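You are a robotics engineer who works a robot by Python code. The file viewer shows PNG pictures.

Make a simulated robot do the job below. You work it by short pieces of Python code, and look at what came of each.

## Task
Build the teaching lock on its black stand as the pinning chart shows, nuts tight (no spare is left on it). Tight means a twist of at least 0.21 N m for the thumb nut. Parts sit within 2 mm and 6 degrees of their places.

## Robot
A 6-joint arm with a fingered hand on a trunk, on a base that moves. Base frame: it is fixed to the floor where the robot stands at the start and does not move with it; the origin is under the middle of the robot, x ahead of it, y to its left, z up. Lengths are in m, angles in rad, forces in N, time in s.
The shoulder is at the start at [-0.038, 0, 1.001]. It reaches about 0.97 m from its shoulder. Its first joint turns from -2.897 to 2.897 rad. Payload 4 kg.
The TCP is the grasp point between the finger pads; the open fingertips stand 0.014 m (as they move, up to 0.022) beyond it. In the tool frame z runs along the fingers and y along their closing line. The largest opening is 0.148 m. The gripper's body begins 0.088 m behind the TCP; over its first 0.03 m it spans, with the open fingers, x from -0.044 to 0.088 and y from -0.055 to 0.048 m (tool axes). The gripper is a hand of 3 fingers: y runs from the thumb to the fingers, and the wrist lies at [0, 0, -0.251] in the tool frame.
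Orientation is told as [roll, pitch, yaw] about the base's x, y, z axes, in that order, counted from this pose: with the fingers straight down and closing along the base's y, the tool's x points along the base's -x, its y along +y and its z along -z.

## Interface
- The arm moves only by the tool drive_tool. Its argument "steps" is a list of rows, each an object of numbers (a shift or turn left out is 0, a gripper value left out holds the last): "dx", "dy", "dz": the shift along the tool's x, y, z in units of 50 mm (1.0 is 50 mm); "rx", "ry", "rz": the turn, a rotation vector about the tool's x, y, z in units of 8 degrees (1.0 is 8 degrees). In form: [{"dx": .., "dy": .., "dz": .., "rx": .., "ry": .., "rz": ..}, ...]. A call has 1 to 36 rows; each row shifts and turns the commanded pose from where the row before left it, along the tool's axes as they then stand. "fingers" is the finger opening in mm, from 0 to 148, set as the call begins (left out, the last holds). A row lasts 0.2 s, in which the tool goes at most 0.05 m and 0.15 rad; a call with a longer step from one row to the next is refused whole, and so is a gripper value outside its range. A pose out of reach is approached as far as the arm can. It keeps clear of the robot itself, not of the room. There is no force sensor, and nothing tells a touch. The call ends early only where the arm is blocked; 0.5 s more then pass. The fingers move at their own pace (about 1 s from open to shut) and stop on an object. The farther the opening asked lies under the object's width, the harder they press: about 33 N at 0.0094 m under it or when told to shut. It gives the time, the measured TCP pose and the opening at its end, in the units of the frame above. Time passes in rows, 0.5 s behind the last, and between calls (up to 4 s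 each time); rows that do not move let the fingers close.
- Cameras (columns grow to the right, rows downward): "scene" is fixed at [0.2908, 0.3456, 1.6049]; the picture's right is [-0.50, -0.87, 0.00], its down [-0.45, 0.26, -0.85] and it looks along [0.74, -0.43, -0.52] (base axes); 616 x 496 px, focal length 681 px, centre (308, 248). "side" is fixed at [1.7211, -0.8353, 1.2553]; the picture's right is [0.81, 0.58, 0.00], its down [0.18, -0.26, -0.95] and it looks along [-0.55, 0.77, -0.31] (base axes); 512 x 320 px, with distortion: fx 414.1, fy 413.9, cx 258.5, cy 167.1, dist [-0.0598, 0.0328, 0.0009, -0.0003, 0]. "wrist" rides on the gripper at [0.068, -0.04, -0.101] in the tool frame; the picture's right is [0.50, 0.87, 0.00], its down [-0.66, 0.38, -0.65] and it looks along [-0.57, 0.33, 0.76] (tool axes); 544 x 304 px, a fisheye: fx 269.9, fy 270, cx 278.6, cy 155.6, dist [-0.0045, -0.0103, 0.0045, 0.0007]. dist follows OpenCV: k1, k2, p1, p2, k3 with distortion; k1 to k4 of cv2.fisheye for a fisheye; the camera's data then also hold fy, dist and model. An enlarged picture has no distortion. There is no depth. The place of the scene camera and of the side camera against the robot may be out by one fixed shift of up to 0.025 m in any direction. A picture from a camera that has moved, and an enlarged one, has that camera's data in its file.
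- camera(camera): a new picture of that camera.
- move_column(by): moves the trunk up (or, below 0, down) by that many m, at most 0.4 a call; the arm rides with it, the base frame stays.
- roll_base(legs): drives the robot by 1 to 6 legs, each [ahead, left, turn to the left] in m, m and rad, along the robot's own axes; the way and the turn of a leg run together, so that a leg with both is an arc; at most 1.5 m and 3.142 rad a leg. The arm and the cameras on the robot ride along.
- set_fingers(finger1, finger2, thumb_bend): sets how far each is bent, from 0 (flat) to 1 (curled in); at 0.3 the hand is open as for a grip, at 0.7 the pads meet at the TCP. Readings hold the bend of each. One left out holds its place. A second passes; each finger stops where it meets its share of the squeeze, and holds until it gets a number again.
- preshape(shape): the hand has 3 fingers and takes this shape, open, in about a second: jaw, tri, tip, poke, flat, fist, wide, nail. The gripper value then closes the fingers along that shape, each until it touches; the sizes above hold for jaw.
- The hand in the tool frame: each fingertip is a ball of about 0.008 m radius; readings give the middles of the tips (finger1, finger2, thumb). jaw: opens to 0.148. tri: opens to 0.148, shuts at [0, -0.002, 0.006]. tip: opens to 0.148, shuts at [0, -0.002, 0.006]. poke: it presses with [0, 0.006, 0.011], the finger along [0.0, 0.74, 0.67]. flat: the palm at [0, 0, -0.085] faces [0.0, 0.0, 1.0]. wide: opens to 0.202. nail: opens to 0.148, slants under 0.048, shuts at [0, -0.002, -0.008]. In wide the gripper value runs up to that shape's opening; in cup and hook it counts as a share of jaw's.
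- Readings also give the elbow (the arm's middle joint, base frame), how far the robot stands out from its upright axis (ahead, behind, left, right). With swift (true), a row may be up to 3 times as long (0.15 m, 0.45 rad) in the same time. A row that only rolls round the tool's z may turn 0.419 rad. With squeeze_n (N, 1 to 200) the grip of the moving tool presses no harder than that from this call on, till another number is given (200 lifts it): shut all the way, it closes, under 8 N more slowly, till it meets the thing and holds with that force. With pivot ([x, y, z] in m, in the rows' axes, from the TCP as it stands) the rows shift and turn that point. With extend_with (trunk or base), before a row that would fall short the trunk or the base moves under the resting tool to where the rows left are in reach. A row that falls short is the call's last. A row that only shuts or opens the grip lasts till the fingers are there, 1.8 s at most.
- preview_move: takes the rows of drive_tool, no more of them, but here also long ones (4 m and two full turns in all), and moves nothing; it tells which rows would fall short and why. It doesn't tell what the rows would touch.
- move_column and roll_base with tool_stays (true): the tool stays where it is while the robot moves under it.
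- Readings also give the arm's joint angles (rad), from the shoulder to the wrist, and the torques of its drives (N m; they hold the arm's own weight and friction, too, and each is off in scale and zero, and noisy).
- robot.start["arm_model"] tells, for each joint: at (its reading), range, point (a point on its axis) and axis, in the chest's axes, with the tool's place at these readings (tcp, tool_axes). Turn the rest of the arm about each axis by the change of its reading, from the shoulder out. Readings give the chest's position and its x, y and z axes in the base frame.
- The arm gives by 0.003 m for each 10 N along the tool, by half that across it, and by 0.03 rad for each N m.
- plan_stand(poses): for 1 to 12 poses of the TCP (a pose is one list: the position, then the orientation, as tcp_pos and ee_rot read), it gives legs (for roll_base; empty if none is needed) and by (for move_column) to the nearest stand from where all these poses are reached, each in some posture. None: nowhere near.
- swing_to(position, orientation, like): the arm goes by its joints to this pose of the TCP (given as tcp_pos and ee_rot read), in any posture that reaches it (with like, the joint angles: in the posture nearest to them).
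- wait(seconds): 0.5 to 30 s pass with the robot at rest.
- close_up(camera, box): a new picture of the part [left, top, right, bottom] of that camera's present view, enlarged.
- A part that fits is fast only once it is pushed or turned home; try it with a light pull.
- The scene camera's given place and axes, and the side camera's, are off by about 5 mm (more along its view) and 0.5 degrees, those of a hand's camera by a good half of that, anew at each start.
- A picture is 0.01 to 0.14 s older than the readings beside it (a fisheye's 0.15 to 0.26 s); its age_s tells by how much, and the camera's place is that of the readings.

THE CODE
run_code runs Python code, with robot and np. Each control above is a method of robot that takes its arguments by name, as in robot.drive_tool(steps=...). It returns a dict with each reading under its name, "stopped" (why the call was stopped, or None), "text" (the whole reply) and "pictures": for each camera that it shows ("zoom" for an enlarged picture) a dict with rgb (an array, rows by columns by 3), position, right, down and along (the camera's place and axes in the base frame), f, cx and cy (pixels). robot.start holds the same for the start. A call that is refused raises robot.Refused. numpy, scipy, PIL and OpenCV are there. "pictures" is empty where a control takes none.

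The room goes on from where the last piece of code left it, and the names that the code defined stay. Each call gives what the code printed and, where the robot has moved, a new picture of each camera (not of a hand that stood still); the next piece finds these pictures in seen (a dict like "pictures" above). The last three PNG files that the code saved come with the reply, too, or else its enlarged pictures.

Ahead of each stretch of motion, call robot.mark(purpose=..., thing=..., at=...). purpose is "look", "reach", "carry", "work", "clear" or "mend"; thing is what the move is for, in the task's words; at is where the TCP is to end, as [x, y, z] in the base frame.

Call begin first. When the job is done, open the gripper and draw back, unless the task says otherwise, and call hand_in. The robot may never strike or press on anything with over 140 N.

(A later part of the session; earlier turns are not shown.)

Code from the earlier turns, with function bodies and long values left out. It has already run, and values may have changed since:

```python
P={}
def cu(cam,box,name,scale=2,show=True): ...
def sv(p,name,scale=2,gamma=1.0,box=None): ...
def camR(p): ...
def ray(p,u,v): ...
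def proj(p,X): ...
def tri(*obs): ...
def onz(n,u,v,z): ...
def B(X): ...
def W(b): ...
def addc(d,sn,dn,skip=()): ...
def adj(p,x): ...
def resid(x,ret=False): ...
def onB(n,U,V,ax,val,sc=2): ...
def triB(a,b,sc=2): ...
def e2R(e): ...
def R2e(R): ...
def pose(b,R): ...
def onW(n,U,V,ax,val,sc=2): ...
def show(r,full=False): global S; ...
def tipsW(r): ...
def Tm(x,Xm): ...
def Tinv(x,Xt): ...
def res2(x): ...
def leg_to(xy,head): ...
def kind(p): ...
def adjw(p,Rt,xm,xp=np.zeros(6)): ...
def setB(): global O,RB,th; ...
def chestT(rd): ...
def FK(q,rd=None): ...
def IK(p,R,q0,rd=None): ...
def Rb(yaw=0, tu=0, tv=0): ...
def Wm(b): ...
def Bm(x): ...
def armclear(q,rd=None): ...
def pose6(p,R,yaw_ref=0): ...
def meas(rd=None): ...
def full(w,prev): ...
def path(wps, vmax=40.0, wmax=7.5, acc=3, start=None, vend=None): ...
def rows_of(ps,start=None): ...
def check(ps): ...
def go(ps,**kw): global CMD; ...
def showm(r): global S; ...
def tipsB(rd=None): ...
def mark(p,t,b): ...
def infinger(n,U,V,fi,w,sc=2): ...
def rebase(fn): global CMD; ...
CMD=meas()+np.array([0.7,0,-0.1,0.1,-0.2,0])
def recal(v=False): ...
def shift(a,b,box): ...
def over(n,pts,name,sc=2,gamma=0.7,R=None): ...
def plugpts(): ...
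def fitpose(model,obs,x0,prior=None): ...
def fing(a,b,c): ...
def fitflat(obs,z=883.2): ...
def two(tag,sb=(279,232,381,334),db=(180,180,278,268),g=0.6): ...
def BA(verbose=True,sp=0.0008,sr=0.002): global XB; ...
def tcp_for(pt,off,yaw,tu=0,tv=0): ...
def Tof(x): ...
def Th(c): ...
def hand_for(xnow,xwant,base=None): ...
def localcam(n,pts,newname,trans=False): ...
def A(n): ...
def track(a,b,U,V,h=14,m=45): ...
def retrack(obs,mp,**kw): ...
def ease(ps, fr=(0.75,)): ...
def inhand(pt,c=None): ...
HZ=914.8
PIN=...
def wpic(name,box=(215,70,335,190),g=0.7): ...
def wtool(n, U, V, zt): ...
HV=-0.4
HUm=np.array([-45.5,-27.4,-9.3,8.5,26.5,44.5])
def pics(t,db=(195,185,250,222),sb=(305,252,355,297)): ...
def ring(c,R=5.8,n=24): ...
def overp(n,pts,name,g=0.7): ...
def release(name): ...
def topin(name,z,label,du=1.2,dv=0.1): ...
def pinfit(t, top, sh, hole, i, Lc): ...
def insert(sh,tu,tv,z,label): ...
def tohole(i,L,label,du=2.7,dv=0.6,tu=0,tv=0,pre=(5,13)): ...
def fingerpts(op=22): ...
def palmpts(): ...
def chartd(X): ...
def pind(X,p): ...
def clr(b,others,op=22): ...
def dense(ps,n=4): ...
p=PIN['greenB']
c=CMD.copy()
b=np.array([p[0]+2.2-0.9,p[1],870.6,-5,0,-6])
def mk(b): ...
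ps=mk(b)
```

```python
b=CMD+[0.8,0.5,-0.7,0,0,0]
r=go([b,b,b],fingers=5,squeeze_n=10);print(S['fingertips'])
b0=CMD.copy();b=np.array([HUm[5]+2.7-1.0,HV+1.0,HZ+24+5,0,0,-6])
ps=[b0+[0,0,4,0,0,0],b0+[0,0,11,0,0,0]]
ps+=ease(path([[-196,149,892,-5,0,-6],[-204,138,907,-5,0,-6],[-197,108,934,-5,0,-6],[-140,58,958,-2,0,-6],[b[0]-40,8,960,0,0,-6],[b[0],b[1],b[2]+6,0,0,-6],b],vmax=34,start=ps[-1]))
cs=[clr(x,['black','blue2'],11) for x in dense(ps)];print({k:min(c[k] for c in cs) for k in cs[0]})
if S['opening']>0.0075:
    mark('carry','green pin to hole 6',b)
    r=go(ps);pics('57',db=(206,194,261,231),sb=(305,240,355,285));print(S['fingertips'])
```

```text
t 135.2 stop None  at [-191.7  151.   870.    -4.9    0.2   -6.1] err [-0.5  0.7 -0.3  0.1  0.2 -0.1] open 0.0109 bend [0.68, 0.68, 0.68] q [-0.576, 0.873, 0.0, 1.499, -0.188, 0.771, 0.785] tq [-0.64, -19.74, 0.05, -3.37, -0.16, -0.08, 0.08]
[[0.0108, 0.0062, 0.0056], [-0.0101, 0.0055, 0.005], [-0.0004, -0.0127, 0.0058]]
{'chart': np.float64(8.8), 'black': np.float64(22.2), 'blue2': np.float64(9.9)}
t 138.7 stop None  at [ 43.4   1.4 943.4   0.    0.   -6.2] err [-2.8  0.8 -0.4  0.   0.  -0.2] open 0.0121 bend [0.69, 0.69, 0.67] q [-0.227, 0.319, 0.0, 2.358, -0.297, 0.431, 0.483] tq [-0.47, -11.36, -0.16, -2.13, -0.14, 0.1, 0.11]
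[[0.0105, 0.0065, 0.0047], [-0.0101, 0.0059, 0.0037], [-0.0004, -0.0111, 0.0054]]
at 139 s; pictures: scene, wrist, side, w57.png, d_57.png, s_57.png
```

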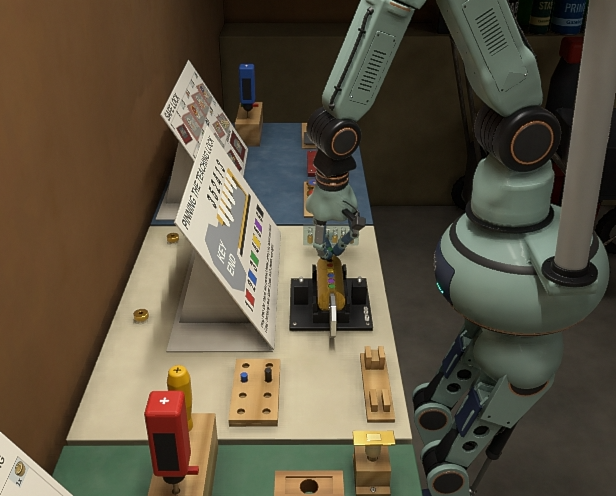

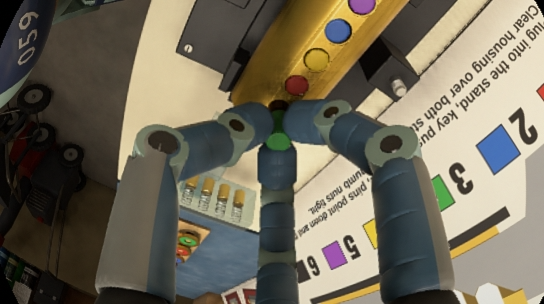

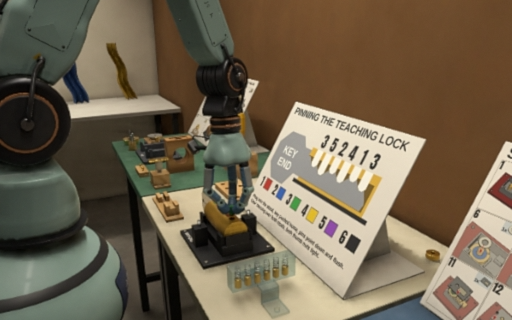

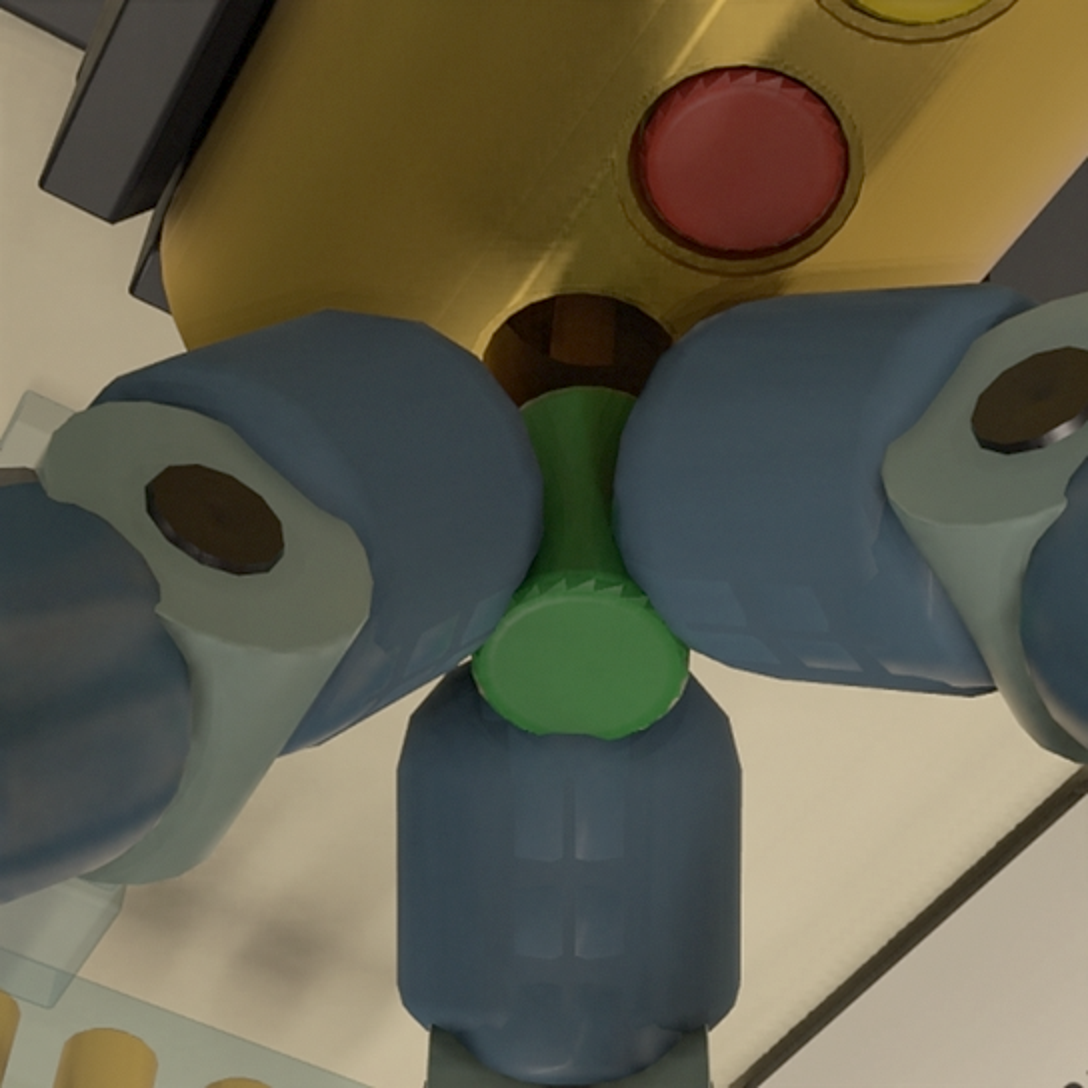

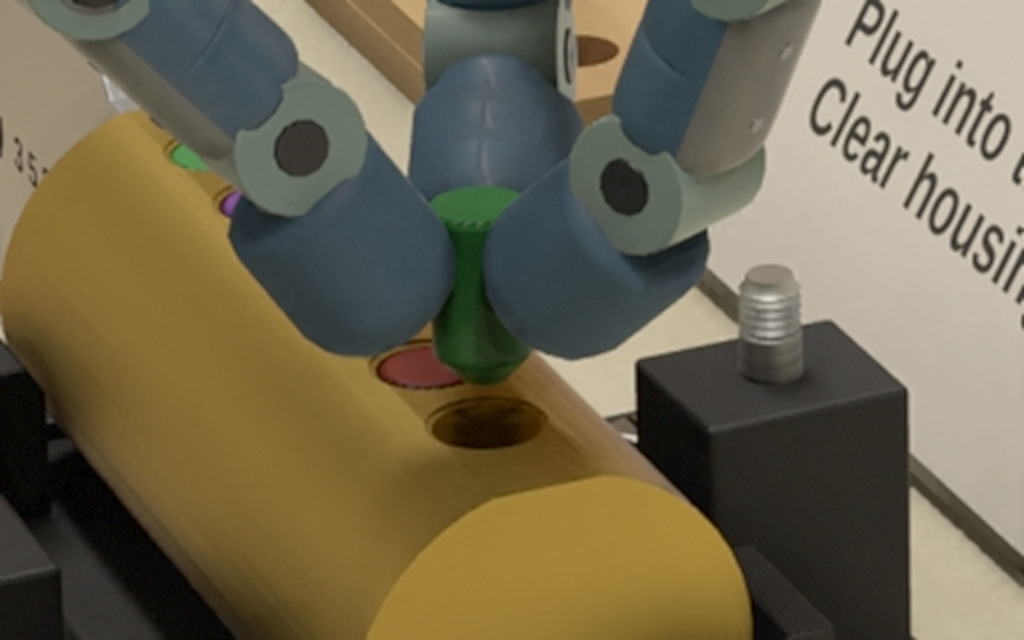

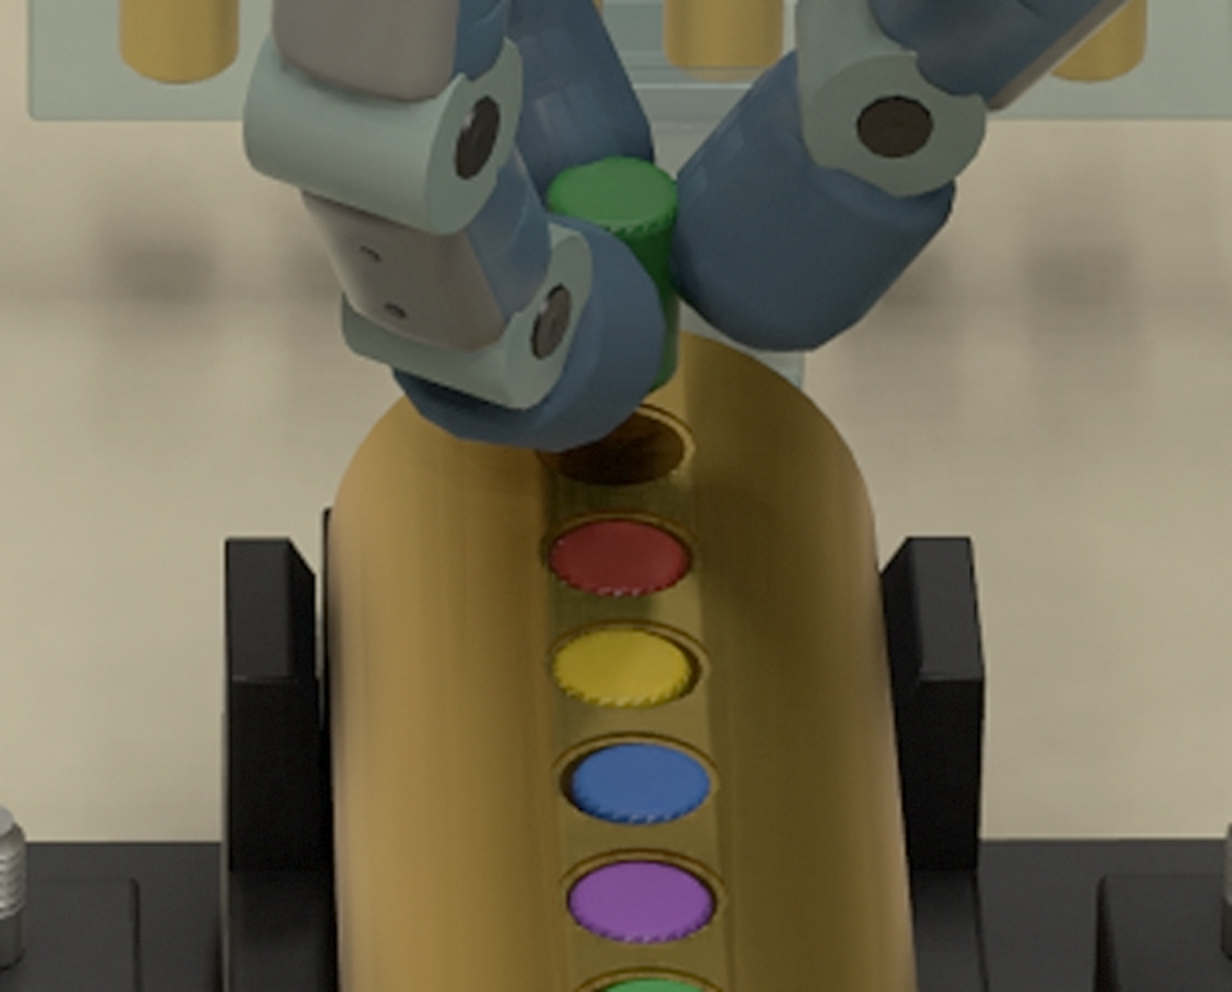

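```python
T,H,Lw,tu,tv=pinfit('57',[(479,207),(612,193)],[('d_57',484,347),('s_57',613,None)],[(486,422),(615,444)],5,17.7)
sh=H[:2]-(T[:2]+Lw[:2])/2;print(sh)
if np.abs(sh).max()<2:
    b=CMD+[sh[0],sh[1],0,0,0,0];b[2]=932.2;mark('carry','green pin into hole 6',b)
    ps=ease(path([b],vmax=5,acc=2))
    for x in ps: x[:2]=b[:2]
    r=go(ps)
    cu('side',[206,194,261,231],'d_58',show=False);sv(P['d_58'],'d_58',2,0.7);wpic('w58')
```

```text
top (array([ 43. ,   0.3, 941.6]), np.float64(0.2)) hole (array([ 44.2,  -0.3, 914.9]), np.float64(0.0))
shoulder [ 43.3   0.1 923.9] res [-0.1  0.2 -0. ]
tilt fix 0.7307404612756405 0.939095814434682 shift [ 1.2 -0.6]
[ 1.055  -0.4871]
t 140.0 stop None  at [ 45.7  -0.9 933.2   0.    0.   -6.2] err [-1.5 -1.   1.   0.   0.  -0.2] open 0.0121 bend [0.69, 0.69, 0.67] q [-0.223, 0.349, 0.0, 2.363, -0.323, 0.398, 0.508] tq [0.28, -11.52, -0.15, -2.37, -0.04, 0.18, -0.01]
at 140 s; pictures: scene, wrist, side, d_58.png, w58.png
```

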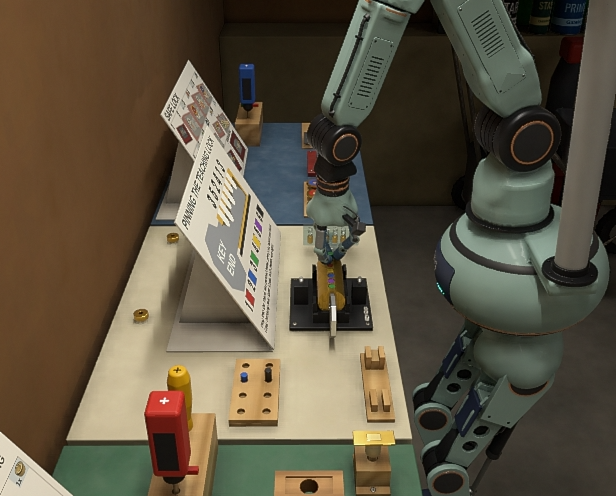

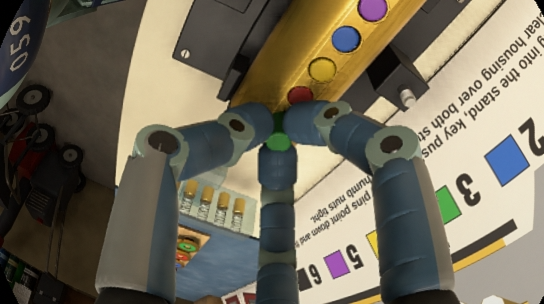

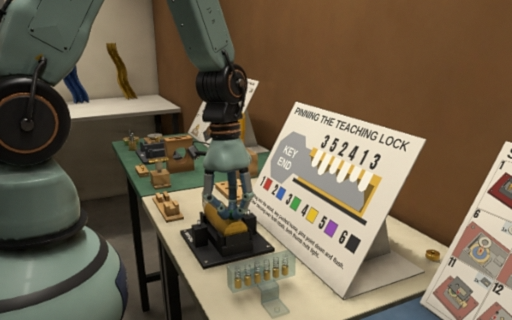

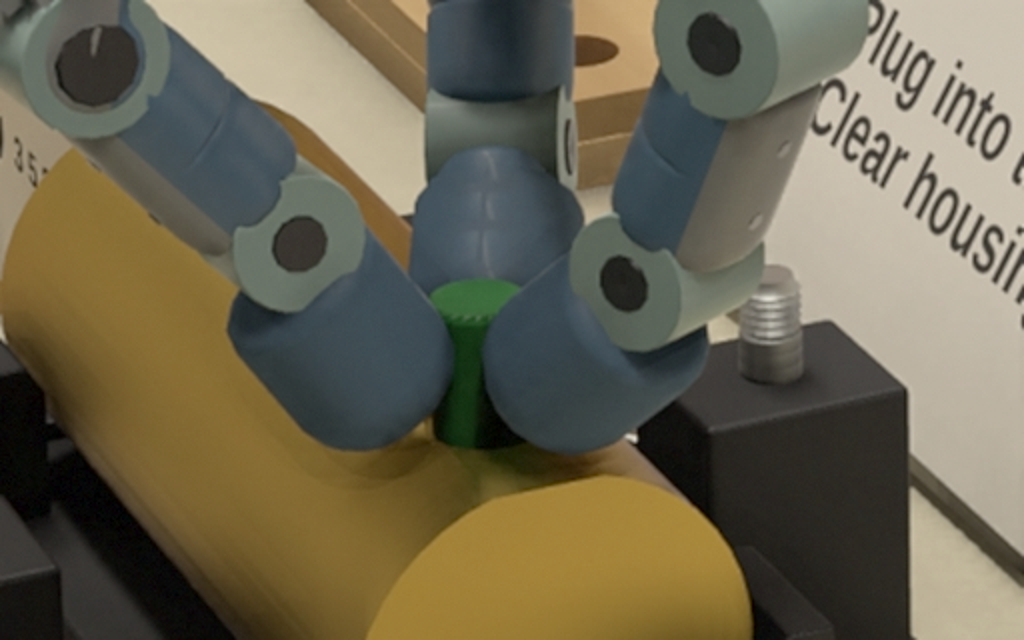

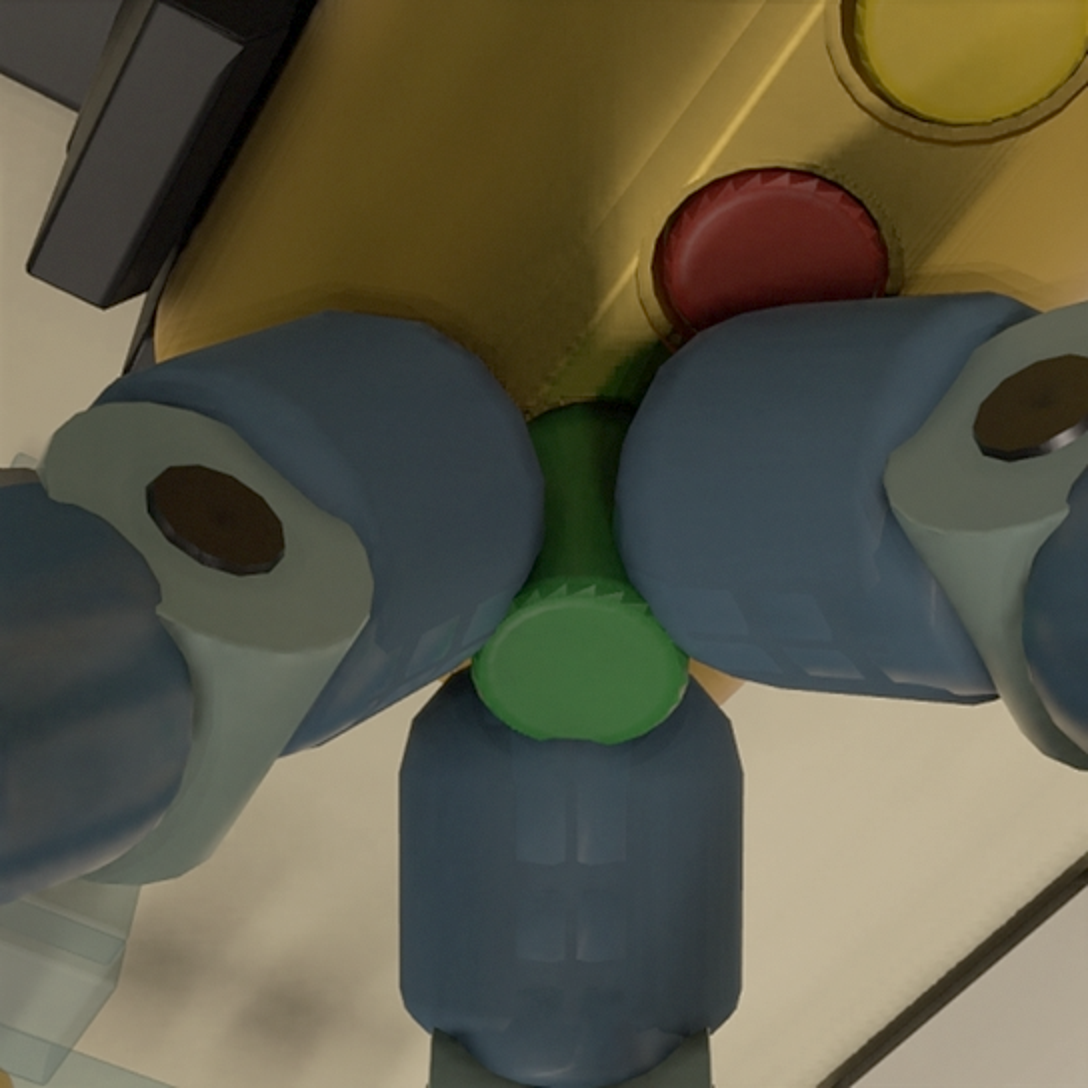

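```python
b=CMD.copy();mark('clear','green pin in hole 6',b);r=go([b+[0,0,.5,0,0,0],b+[0,0,2,0,0,0]],fingers=24)
cu('side',[195,185,265,235],'d_59',show=False);sv(P['d_59'],'d_59',2,0.7)
cu('side',[215,245,310,320],'d_59h',show=False);sv(P['d_59h'],'d_59h',2,0.9)
wpic('w59',box=(140,130,280,270))
```

```text
t 141.4 stop None  at [ 45.8  -0.  934.    0.1   0.1  -6.2] err [-1.4 -0.1 -0.2  0.1  0.1 -0.2] open 0.0233 bend [0.64, 0.64, 0.64] q [-0.223, 0.344, 0.0, 2.361, -0.318, 0.403, 0.504] tq [0.1, -11.93, -0.08, -2.35, -0.07, 0.17, 0.0]
at 141 s; pictures: scene, wrist, side, d_59.png, d_59h.png, w59.png
```

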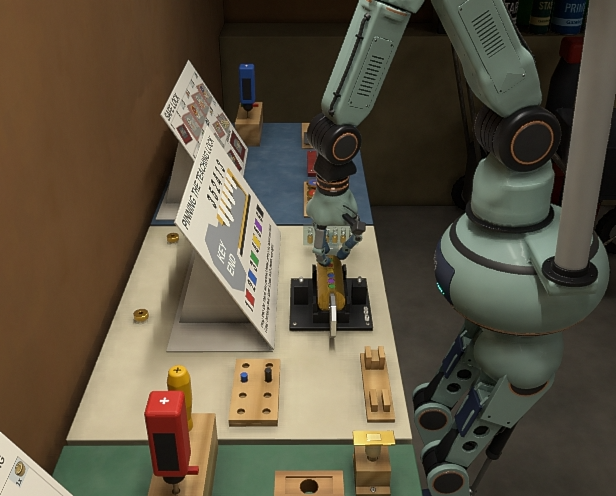

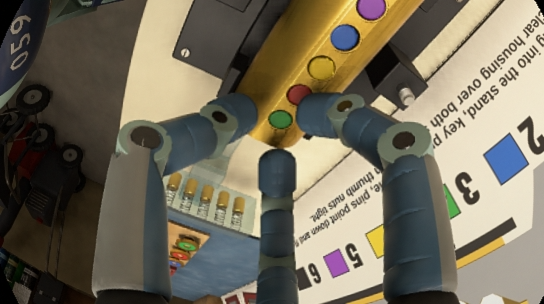

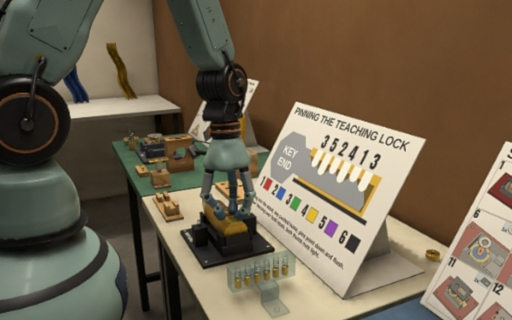

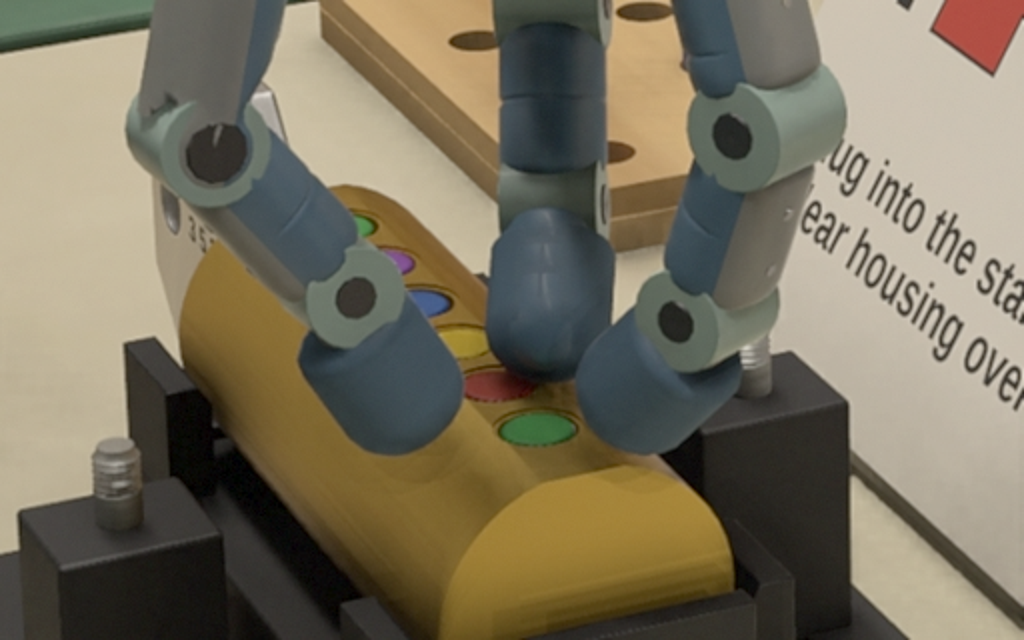

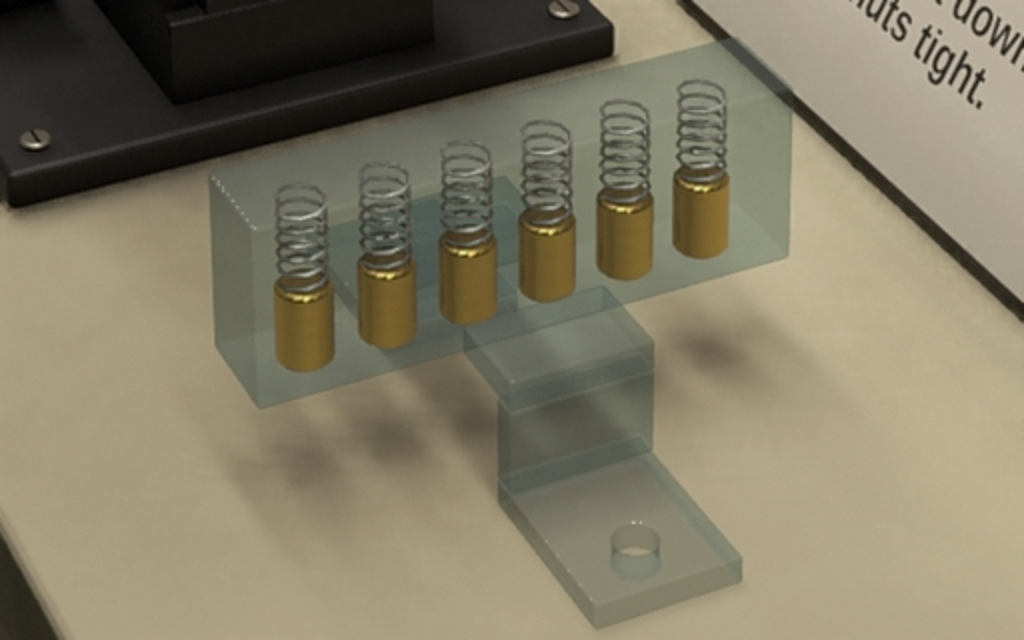

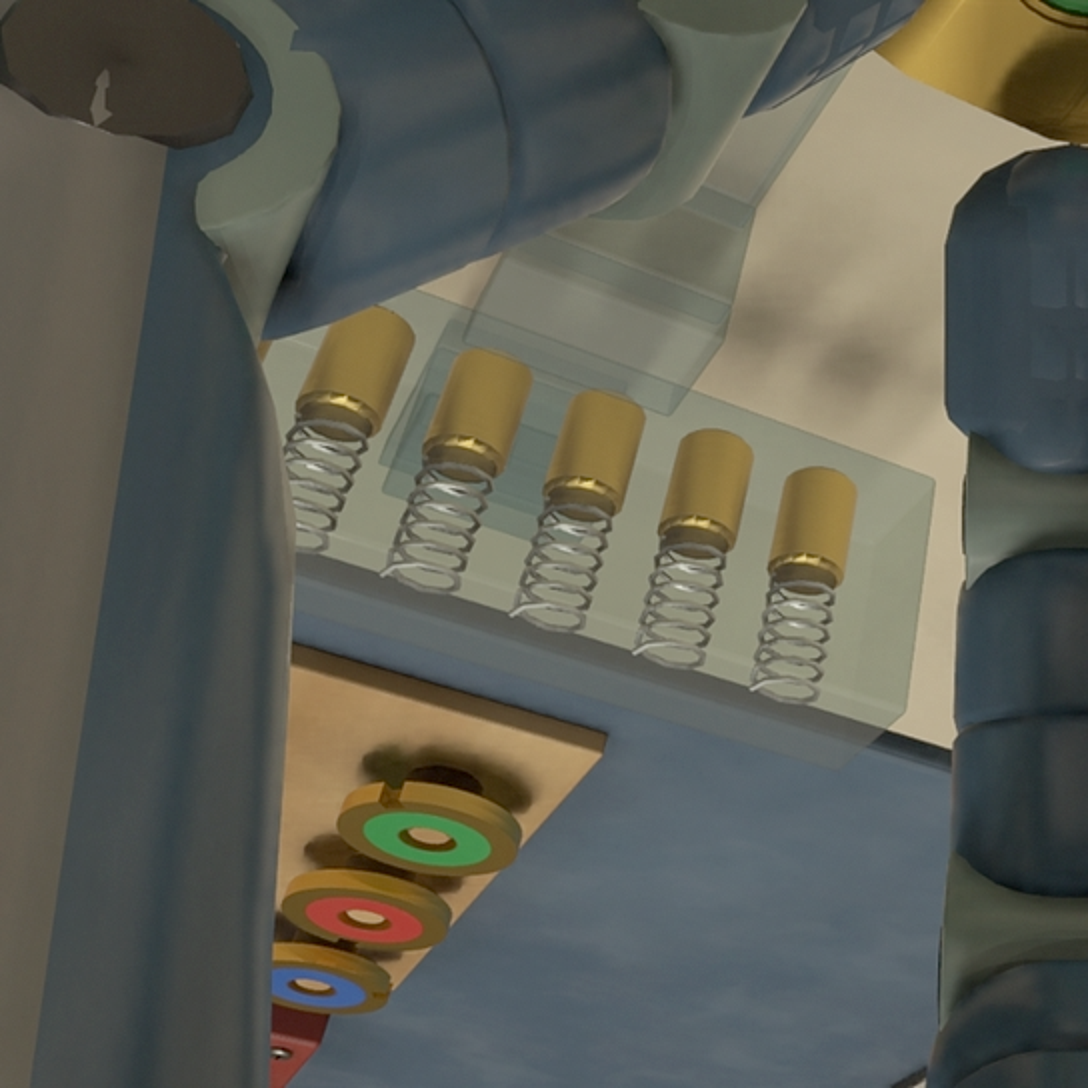

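```python
for nm,a,b in [('bot -u+v',None,None)]: pass
print(triB(('d_59h',735,38),('w59',905,715)),triB(('d_59h',793,92),('w59',840,770)))
for U,V,z in [(598,628,839.2),(741,580,839.2),(596,607,844.7),(742,560,844.7),(636,540,844.7),(499,483,844.7),(651,450,844.7),(510,383,869.2),(653,342,869.2),(210,177,903.7),(254,232,903.7),(735,38,903.7),(793,92,903.7),(216,345,864.5),(262,408,864.5),(788,257,864.5)]:
    print(U,V,onB('d_59h',U,V,2,z))
```

```text
(array([187.1,  50. , 904.3]), np.float64(0.09)) (array([210.4,  50.3, 903.5]), np.float64(0.17))
598 628 [267.5 -24.1 839.2]
741 580 [267.3   6.9 839.2]
596 607 [268.2 -24.9 844.7]
742 560 [268.4   6.3 844.7]
636 540 [254.3  -9.  844.7]
499 483 [226.9 -24.9 844.7]
651 450 [230.9   6.9 844.7]
510 383 [229.8 -23.8 869.2]
653 342 [230.2   7.5 869.2]
210 177 [187.5 -68.4 903.7]
254 232 [209.3 -68.  903.7]
735 38 [186.1  50.6 903.7]
793 92 [210.5  50.4 903.7]
216 345 [186.4 -68.  864.5]
262 408 [209.8 -67.7 864.5]
788 257 [210.   50.4 864.5]
at 141 s; pictures: none, as the robot has not moved
```

```python
HC=np.array([198.4,-8.8,839.2])
c=CMD.copy();b=np.array([HC[0]-7.0+1.5,HC[1],898,90,0,0])
ps=path([[c[0]+8,c[1],c[2]+14,8,0,-5],[120,-4,955,48,0,-2],[b[0]-6,b[1],940,84,0,0],[b[0],b[1],922,90,0,0]],vmax=36,wmax=8,acc=2)
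ps+=[b+[0,0,13,0,0,0],b+[0,0,4.5,0,0,0],b+[0,0,1,0,0,0],b]
check(ps)
```

```text
[ 50.7   0.1 942.3   3.7   0.   -5.5] [-0.2   0.32  2.36 -0.27  0.42  0.37]  268
[ 59.2   0.1 949.4  11.2   0.   -4.7] [-0.17  0.3   2.37 -0.23  0.43  0.16]  270
[ 69.8  -0.4 951.6  18.7   0.   -4. ] [-0.13  0.29  2.37 -0.19  0.42 -0.03]  272
[ 81.8  -1.1 953.2  26.2   0.   -3.5] [-0.09  0.28  2.38 -0.16  0.42 -0.24]  273
[ 94.7  -2.1 954.3  33.7   0.   -2.9] [-0.04  0.27  2.38 -0.13  0.42 -0.44]  274
[108.   -3.1 954.8  41.2   0.   -2.4] [ 0.01  0.27  2.39 -0.1   0.41 -0.64]  275
[121.2  -4.1 955.   48.7   0.   -2. ] [ 0.05  0.27  2.39 -0.08  0.41 -0.85]  276
[135.6  -5.2 954.3  56.2   0.   -1.4] [ 0.1   0.27  2.39 -0.04  0.41 -1.06]  277
[151.   -6.5 952.4  63.7   0.   -0.9] [ 0.16  0.28  2.38 -0.01  0.41 -1.27]  278
[166.2  -7.8 949.1  71.2   0.   -0.4] [ 0.21  0.29  2.38  0.02  0.4  -1.48]  278
[179.5  -8.6 944.3  78.7   0.   -0.1] [ 0.25  0.31  2.37  0.04  0.39 -1.68]  277
[189.4  -8.8 935.3  86.2   0.    0. ] [ 0.28  0.34  2.36  0.06  0.37 -1.85]  274
[192.9  -8.8 922.   90.    0.    0. ] [ 0.29  0.38  2.36  0.06  0.33 -1.93]  270
[192.9  -8.8 911.   90.    0.    0. ] [ 0.29  0.41  2.36  0.07  0.3  -1.94]  268
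[192.9  -8.8 902.5  90.    0.    0. ] [ 0.29  0.44  2.36  0.08  0.27 -1.95]  266
[192.9  -8.8 899.   90.    0.    0. ] [ 0.29  0.45  2.36  0.08  0.26 -1.95]  265
[192.9  -8.8 898.   90.    0.    0. ] [ 0.29  0.45  2.36  0.08  0.26 -1.95]  265
at 141 s; pictures: none, as the robot has not moved
```

```python
b[2]=900
ps=path([[c[0]+8,c[1],c[2]+14,8,0,-5],[120,-4,955,48,0,-2],[b[0]-6,b[1],942,84,0,0],[b[0],b[1],924,90,0,0]],vmax=36,wmax=8,acc=2)
ps+=[b+[0,0,13,0,0,0],b+[0,0,4.5,0,0,0],b+[0,0,1,0,0,0],b]
mark('reach','clear housing',b);r=go(ps,fingers=62)
wpic('w60',box=(160,20,400,260))
cu('side',[215,225,310,320],'d_60',show=False);sv(P['d_60'],'d_60',2,0.9)
cu('scene',[290,200,375,285],'s_60',show=False);sv(P['s_60'],'s_60',2,0.9)
print(tipsB())
```

```text
t 145.2 stop None  at [190.3  -9.6 900.3  90.1  -0.1   0.2] err [-2.6 -0.8  0.3  0.1 -0.1  0.2] open 0.0615 bend [0.53, 0.53, 0.54] q [0.288, 0.442, 0.0, 2.363, 0.089, 0.271, -1.96] tq [0.83, -12.89, -0.22, -1.59, 0.0, -0.11, 0.03]
[[170.  -43.5 894.9]
 [171.2  24.8 894.6]
 [229.2 -10.2 894.7]]
at 145 s; pictures: scene, wrist, side, w60.png, d_60.png, s_60.png
```

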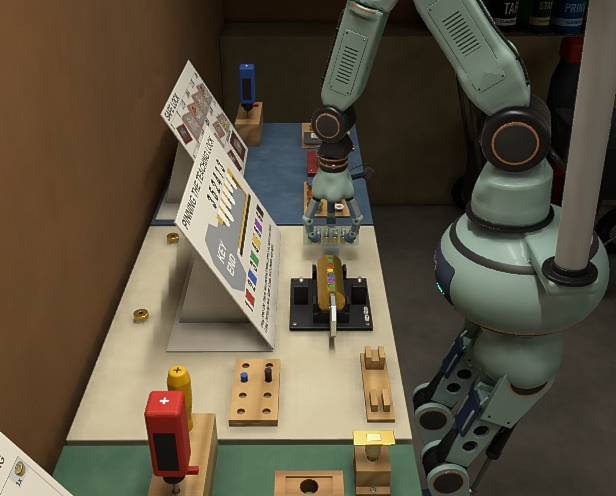

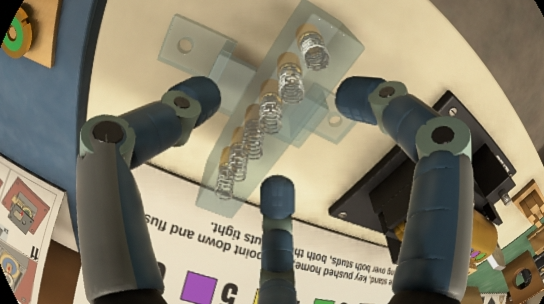

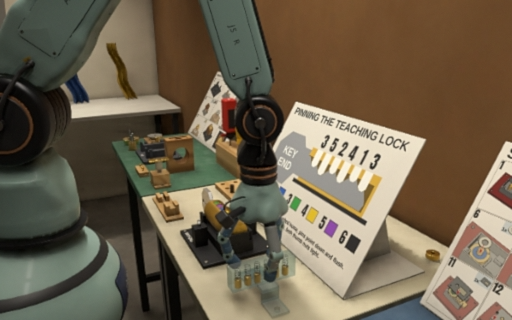

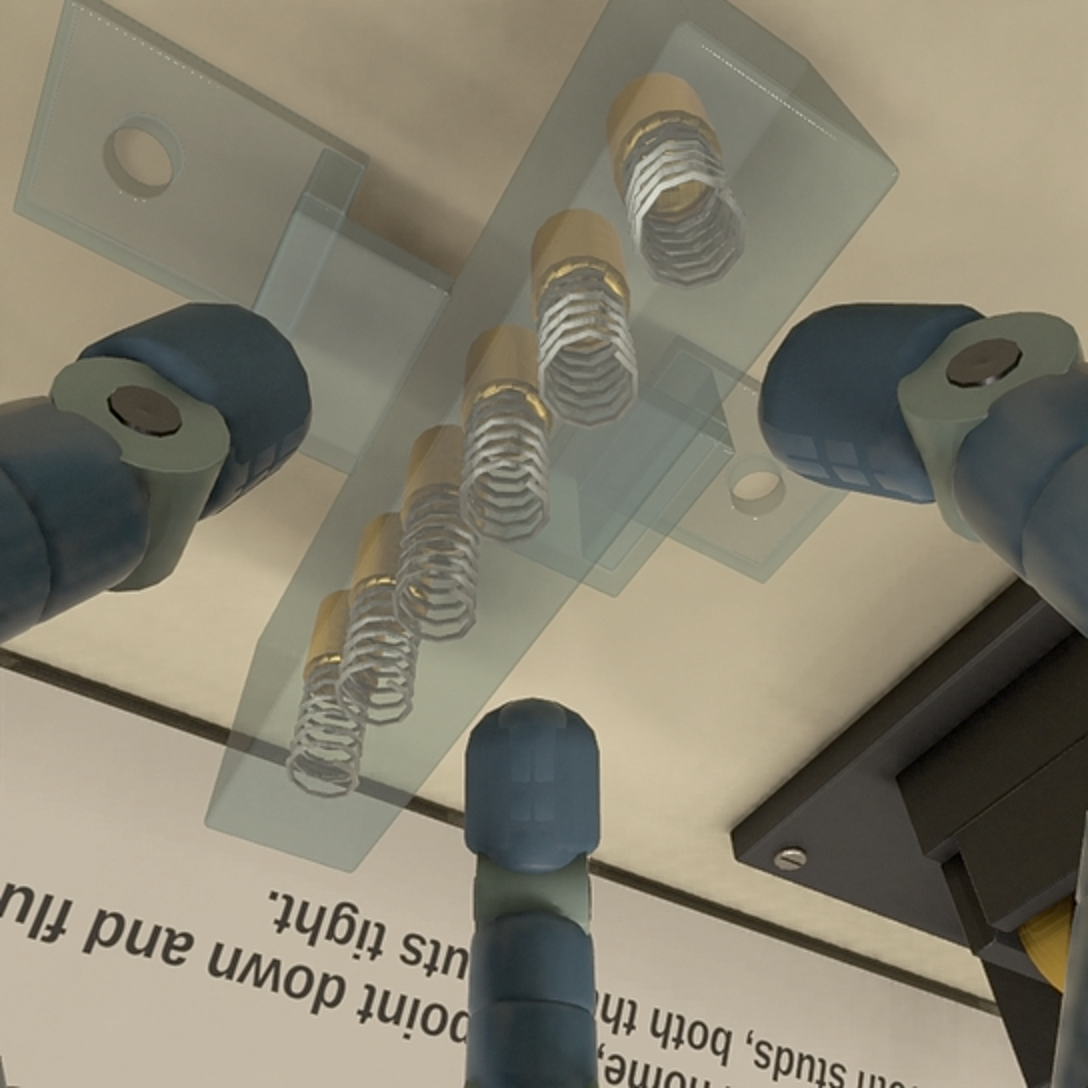

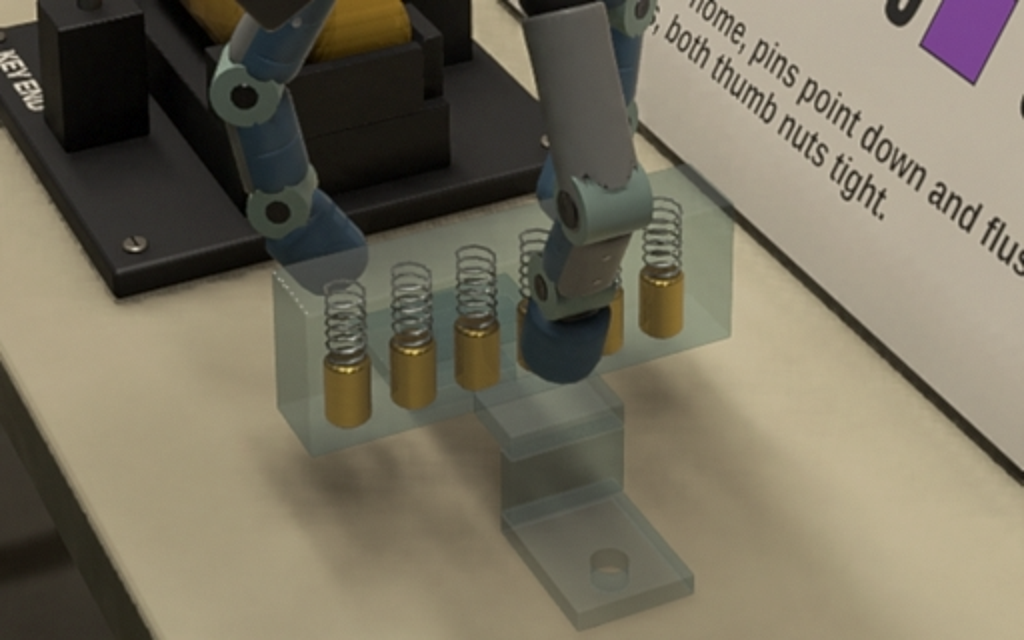

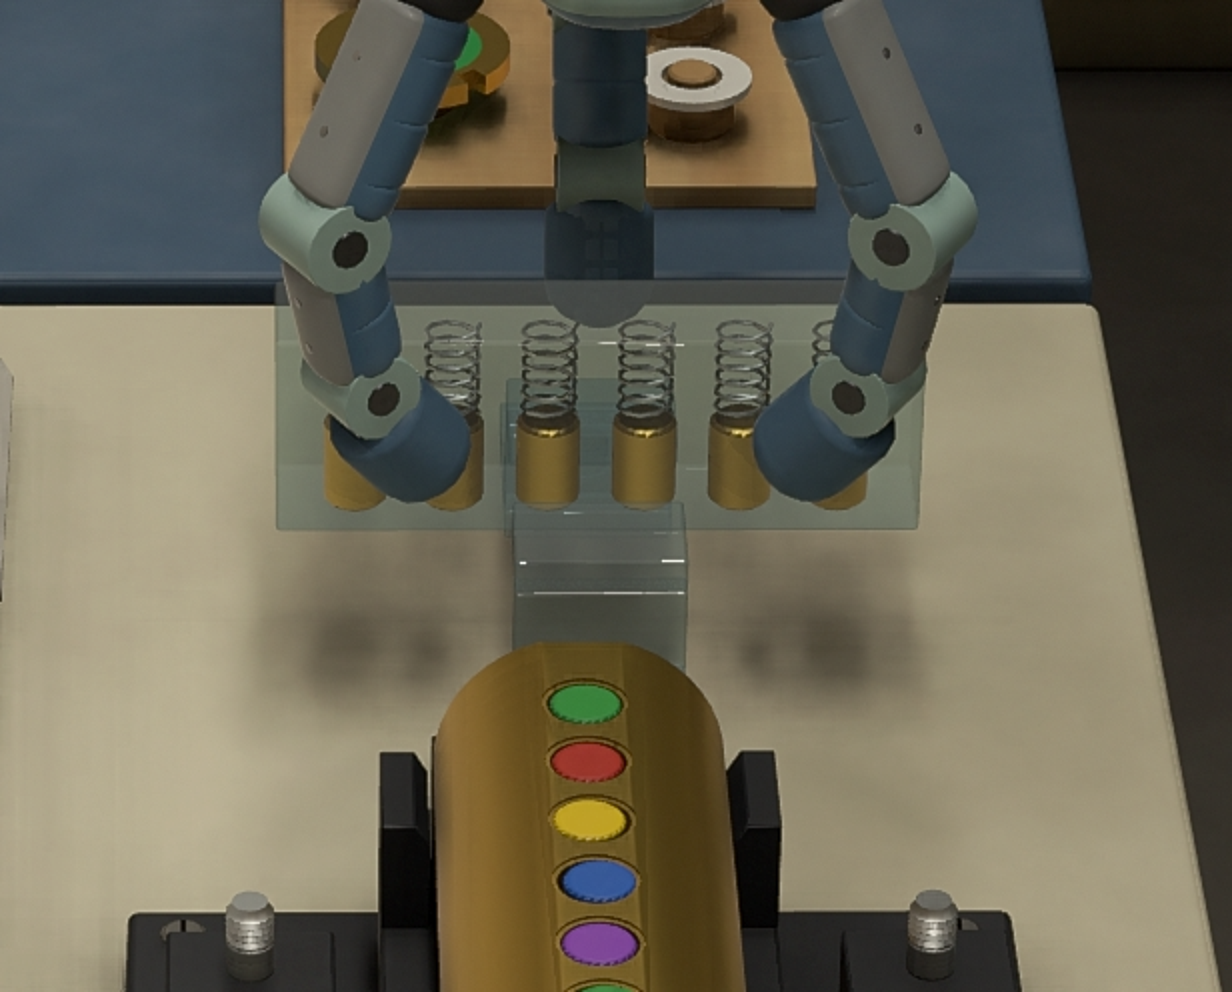

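```python
b=CMD+[1.3,0.3,-2,0,0,0]
r=go([b]*6,fingers=24,squeeze_n=30);print(S['fingertips'])
wpic('w61',box=(160,20,400,260))
cu('side',[215,225,310,320],'d_61',show=False);sv(P['d_61'],'d_61',2,0.9)
cu('scene',[290,200,375,285],'s_61',show=False);sv(P['s_61'],'s_61',2,0.9)
print(tipsB())
```

```text
t 146.9 stop None  at [192.2  -9.4 898.5  90.1  -0.1   0.1] err [-2.  -0.9  0.5  0.1 -0.1  0.1] open 0.0275 bend [0.7, 0.7, 0.61] q [0.288, 0.447, 0.0, 2.363, 0.086, 0.265, -1.957] tq [0.88, -12.69, -0.1, -2.07, -0.08, 0.06, 0.04]
[[0.0084, 0.0101, 0.0009], [-0.007, 0.0103, 0.0009], [0.0005, -0.0232, 0.006]]
[[182.1 -17.8 897.6]
 [181.8  -2.4 897.6]
 [215.3  -9.9 892.5]]
at 147 s; pictures: scene, wrist, side, w61.png, d_61.png, s_61.png
```

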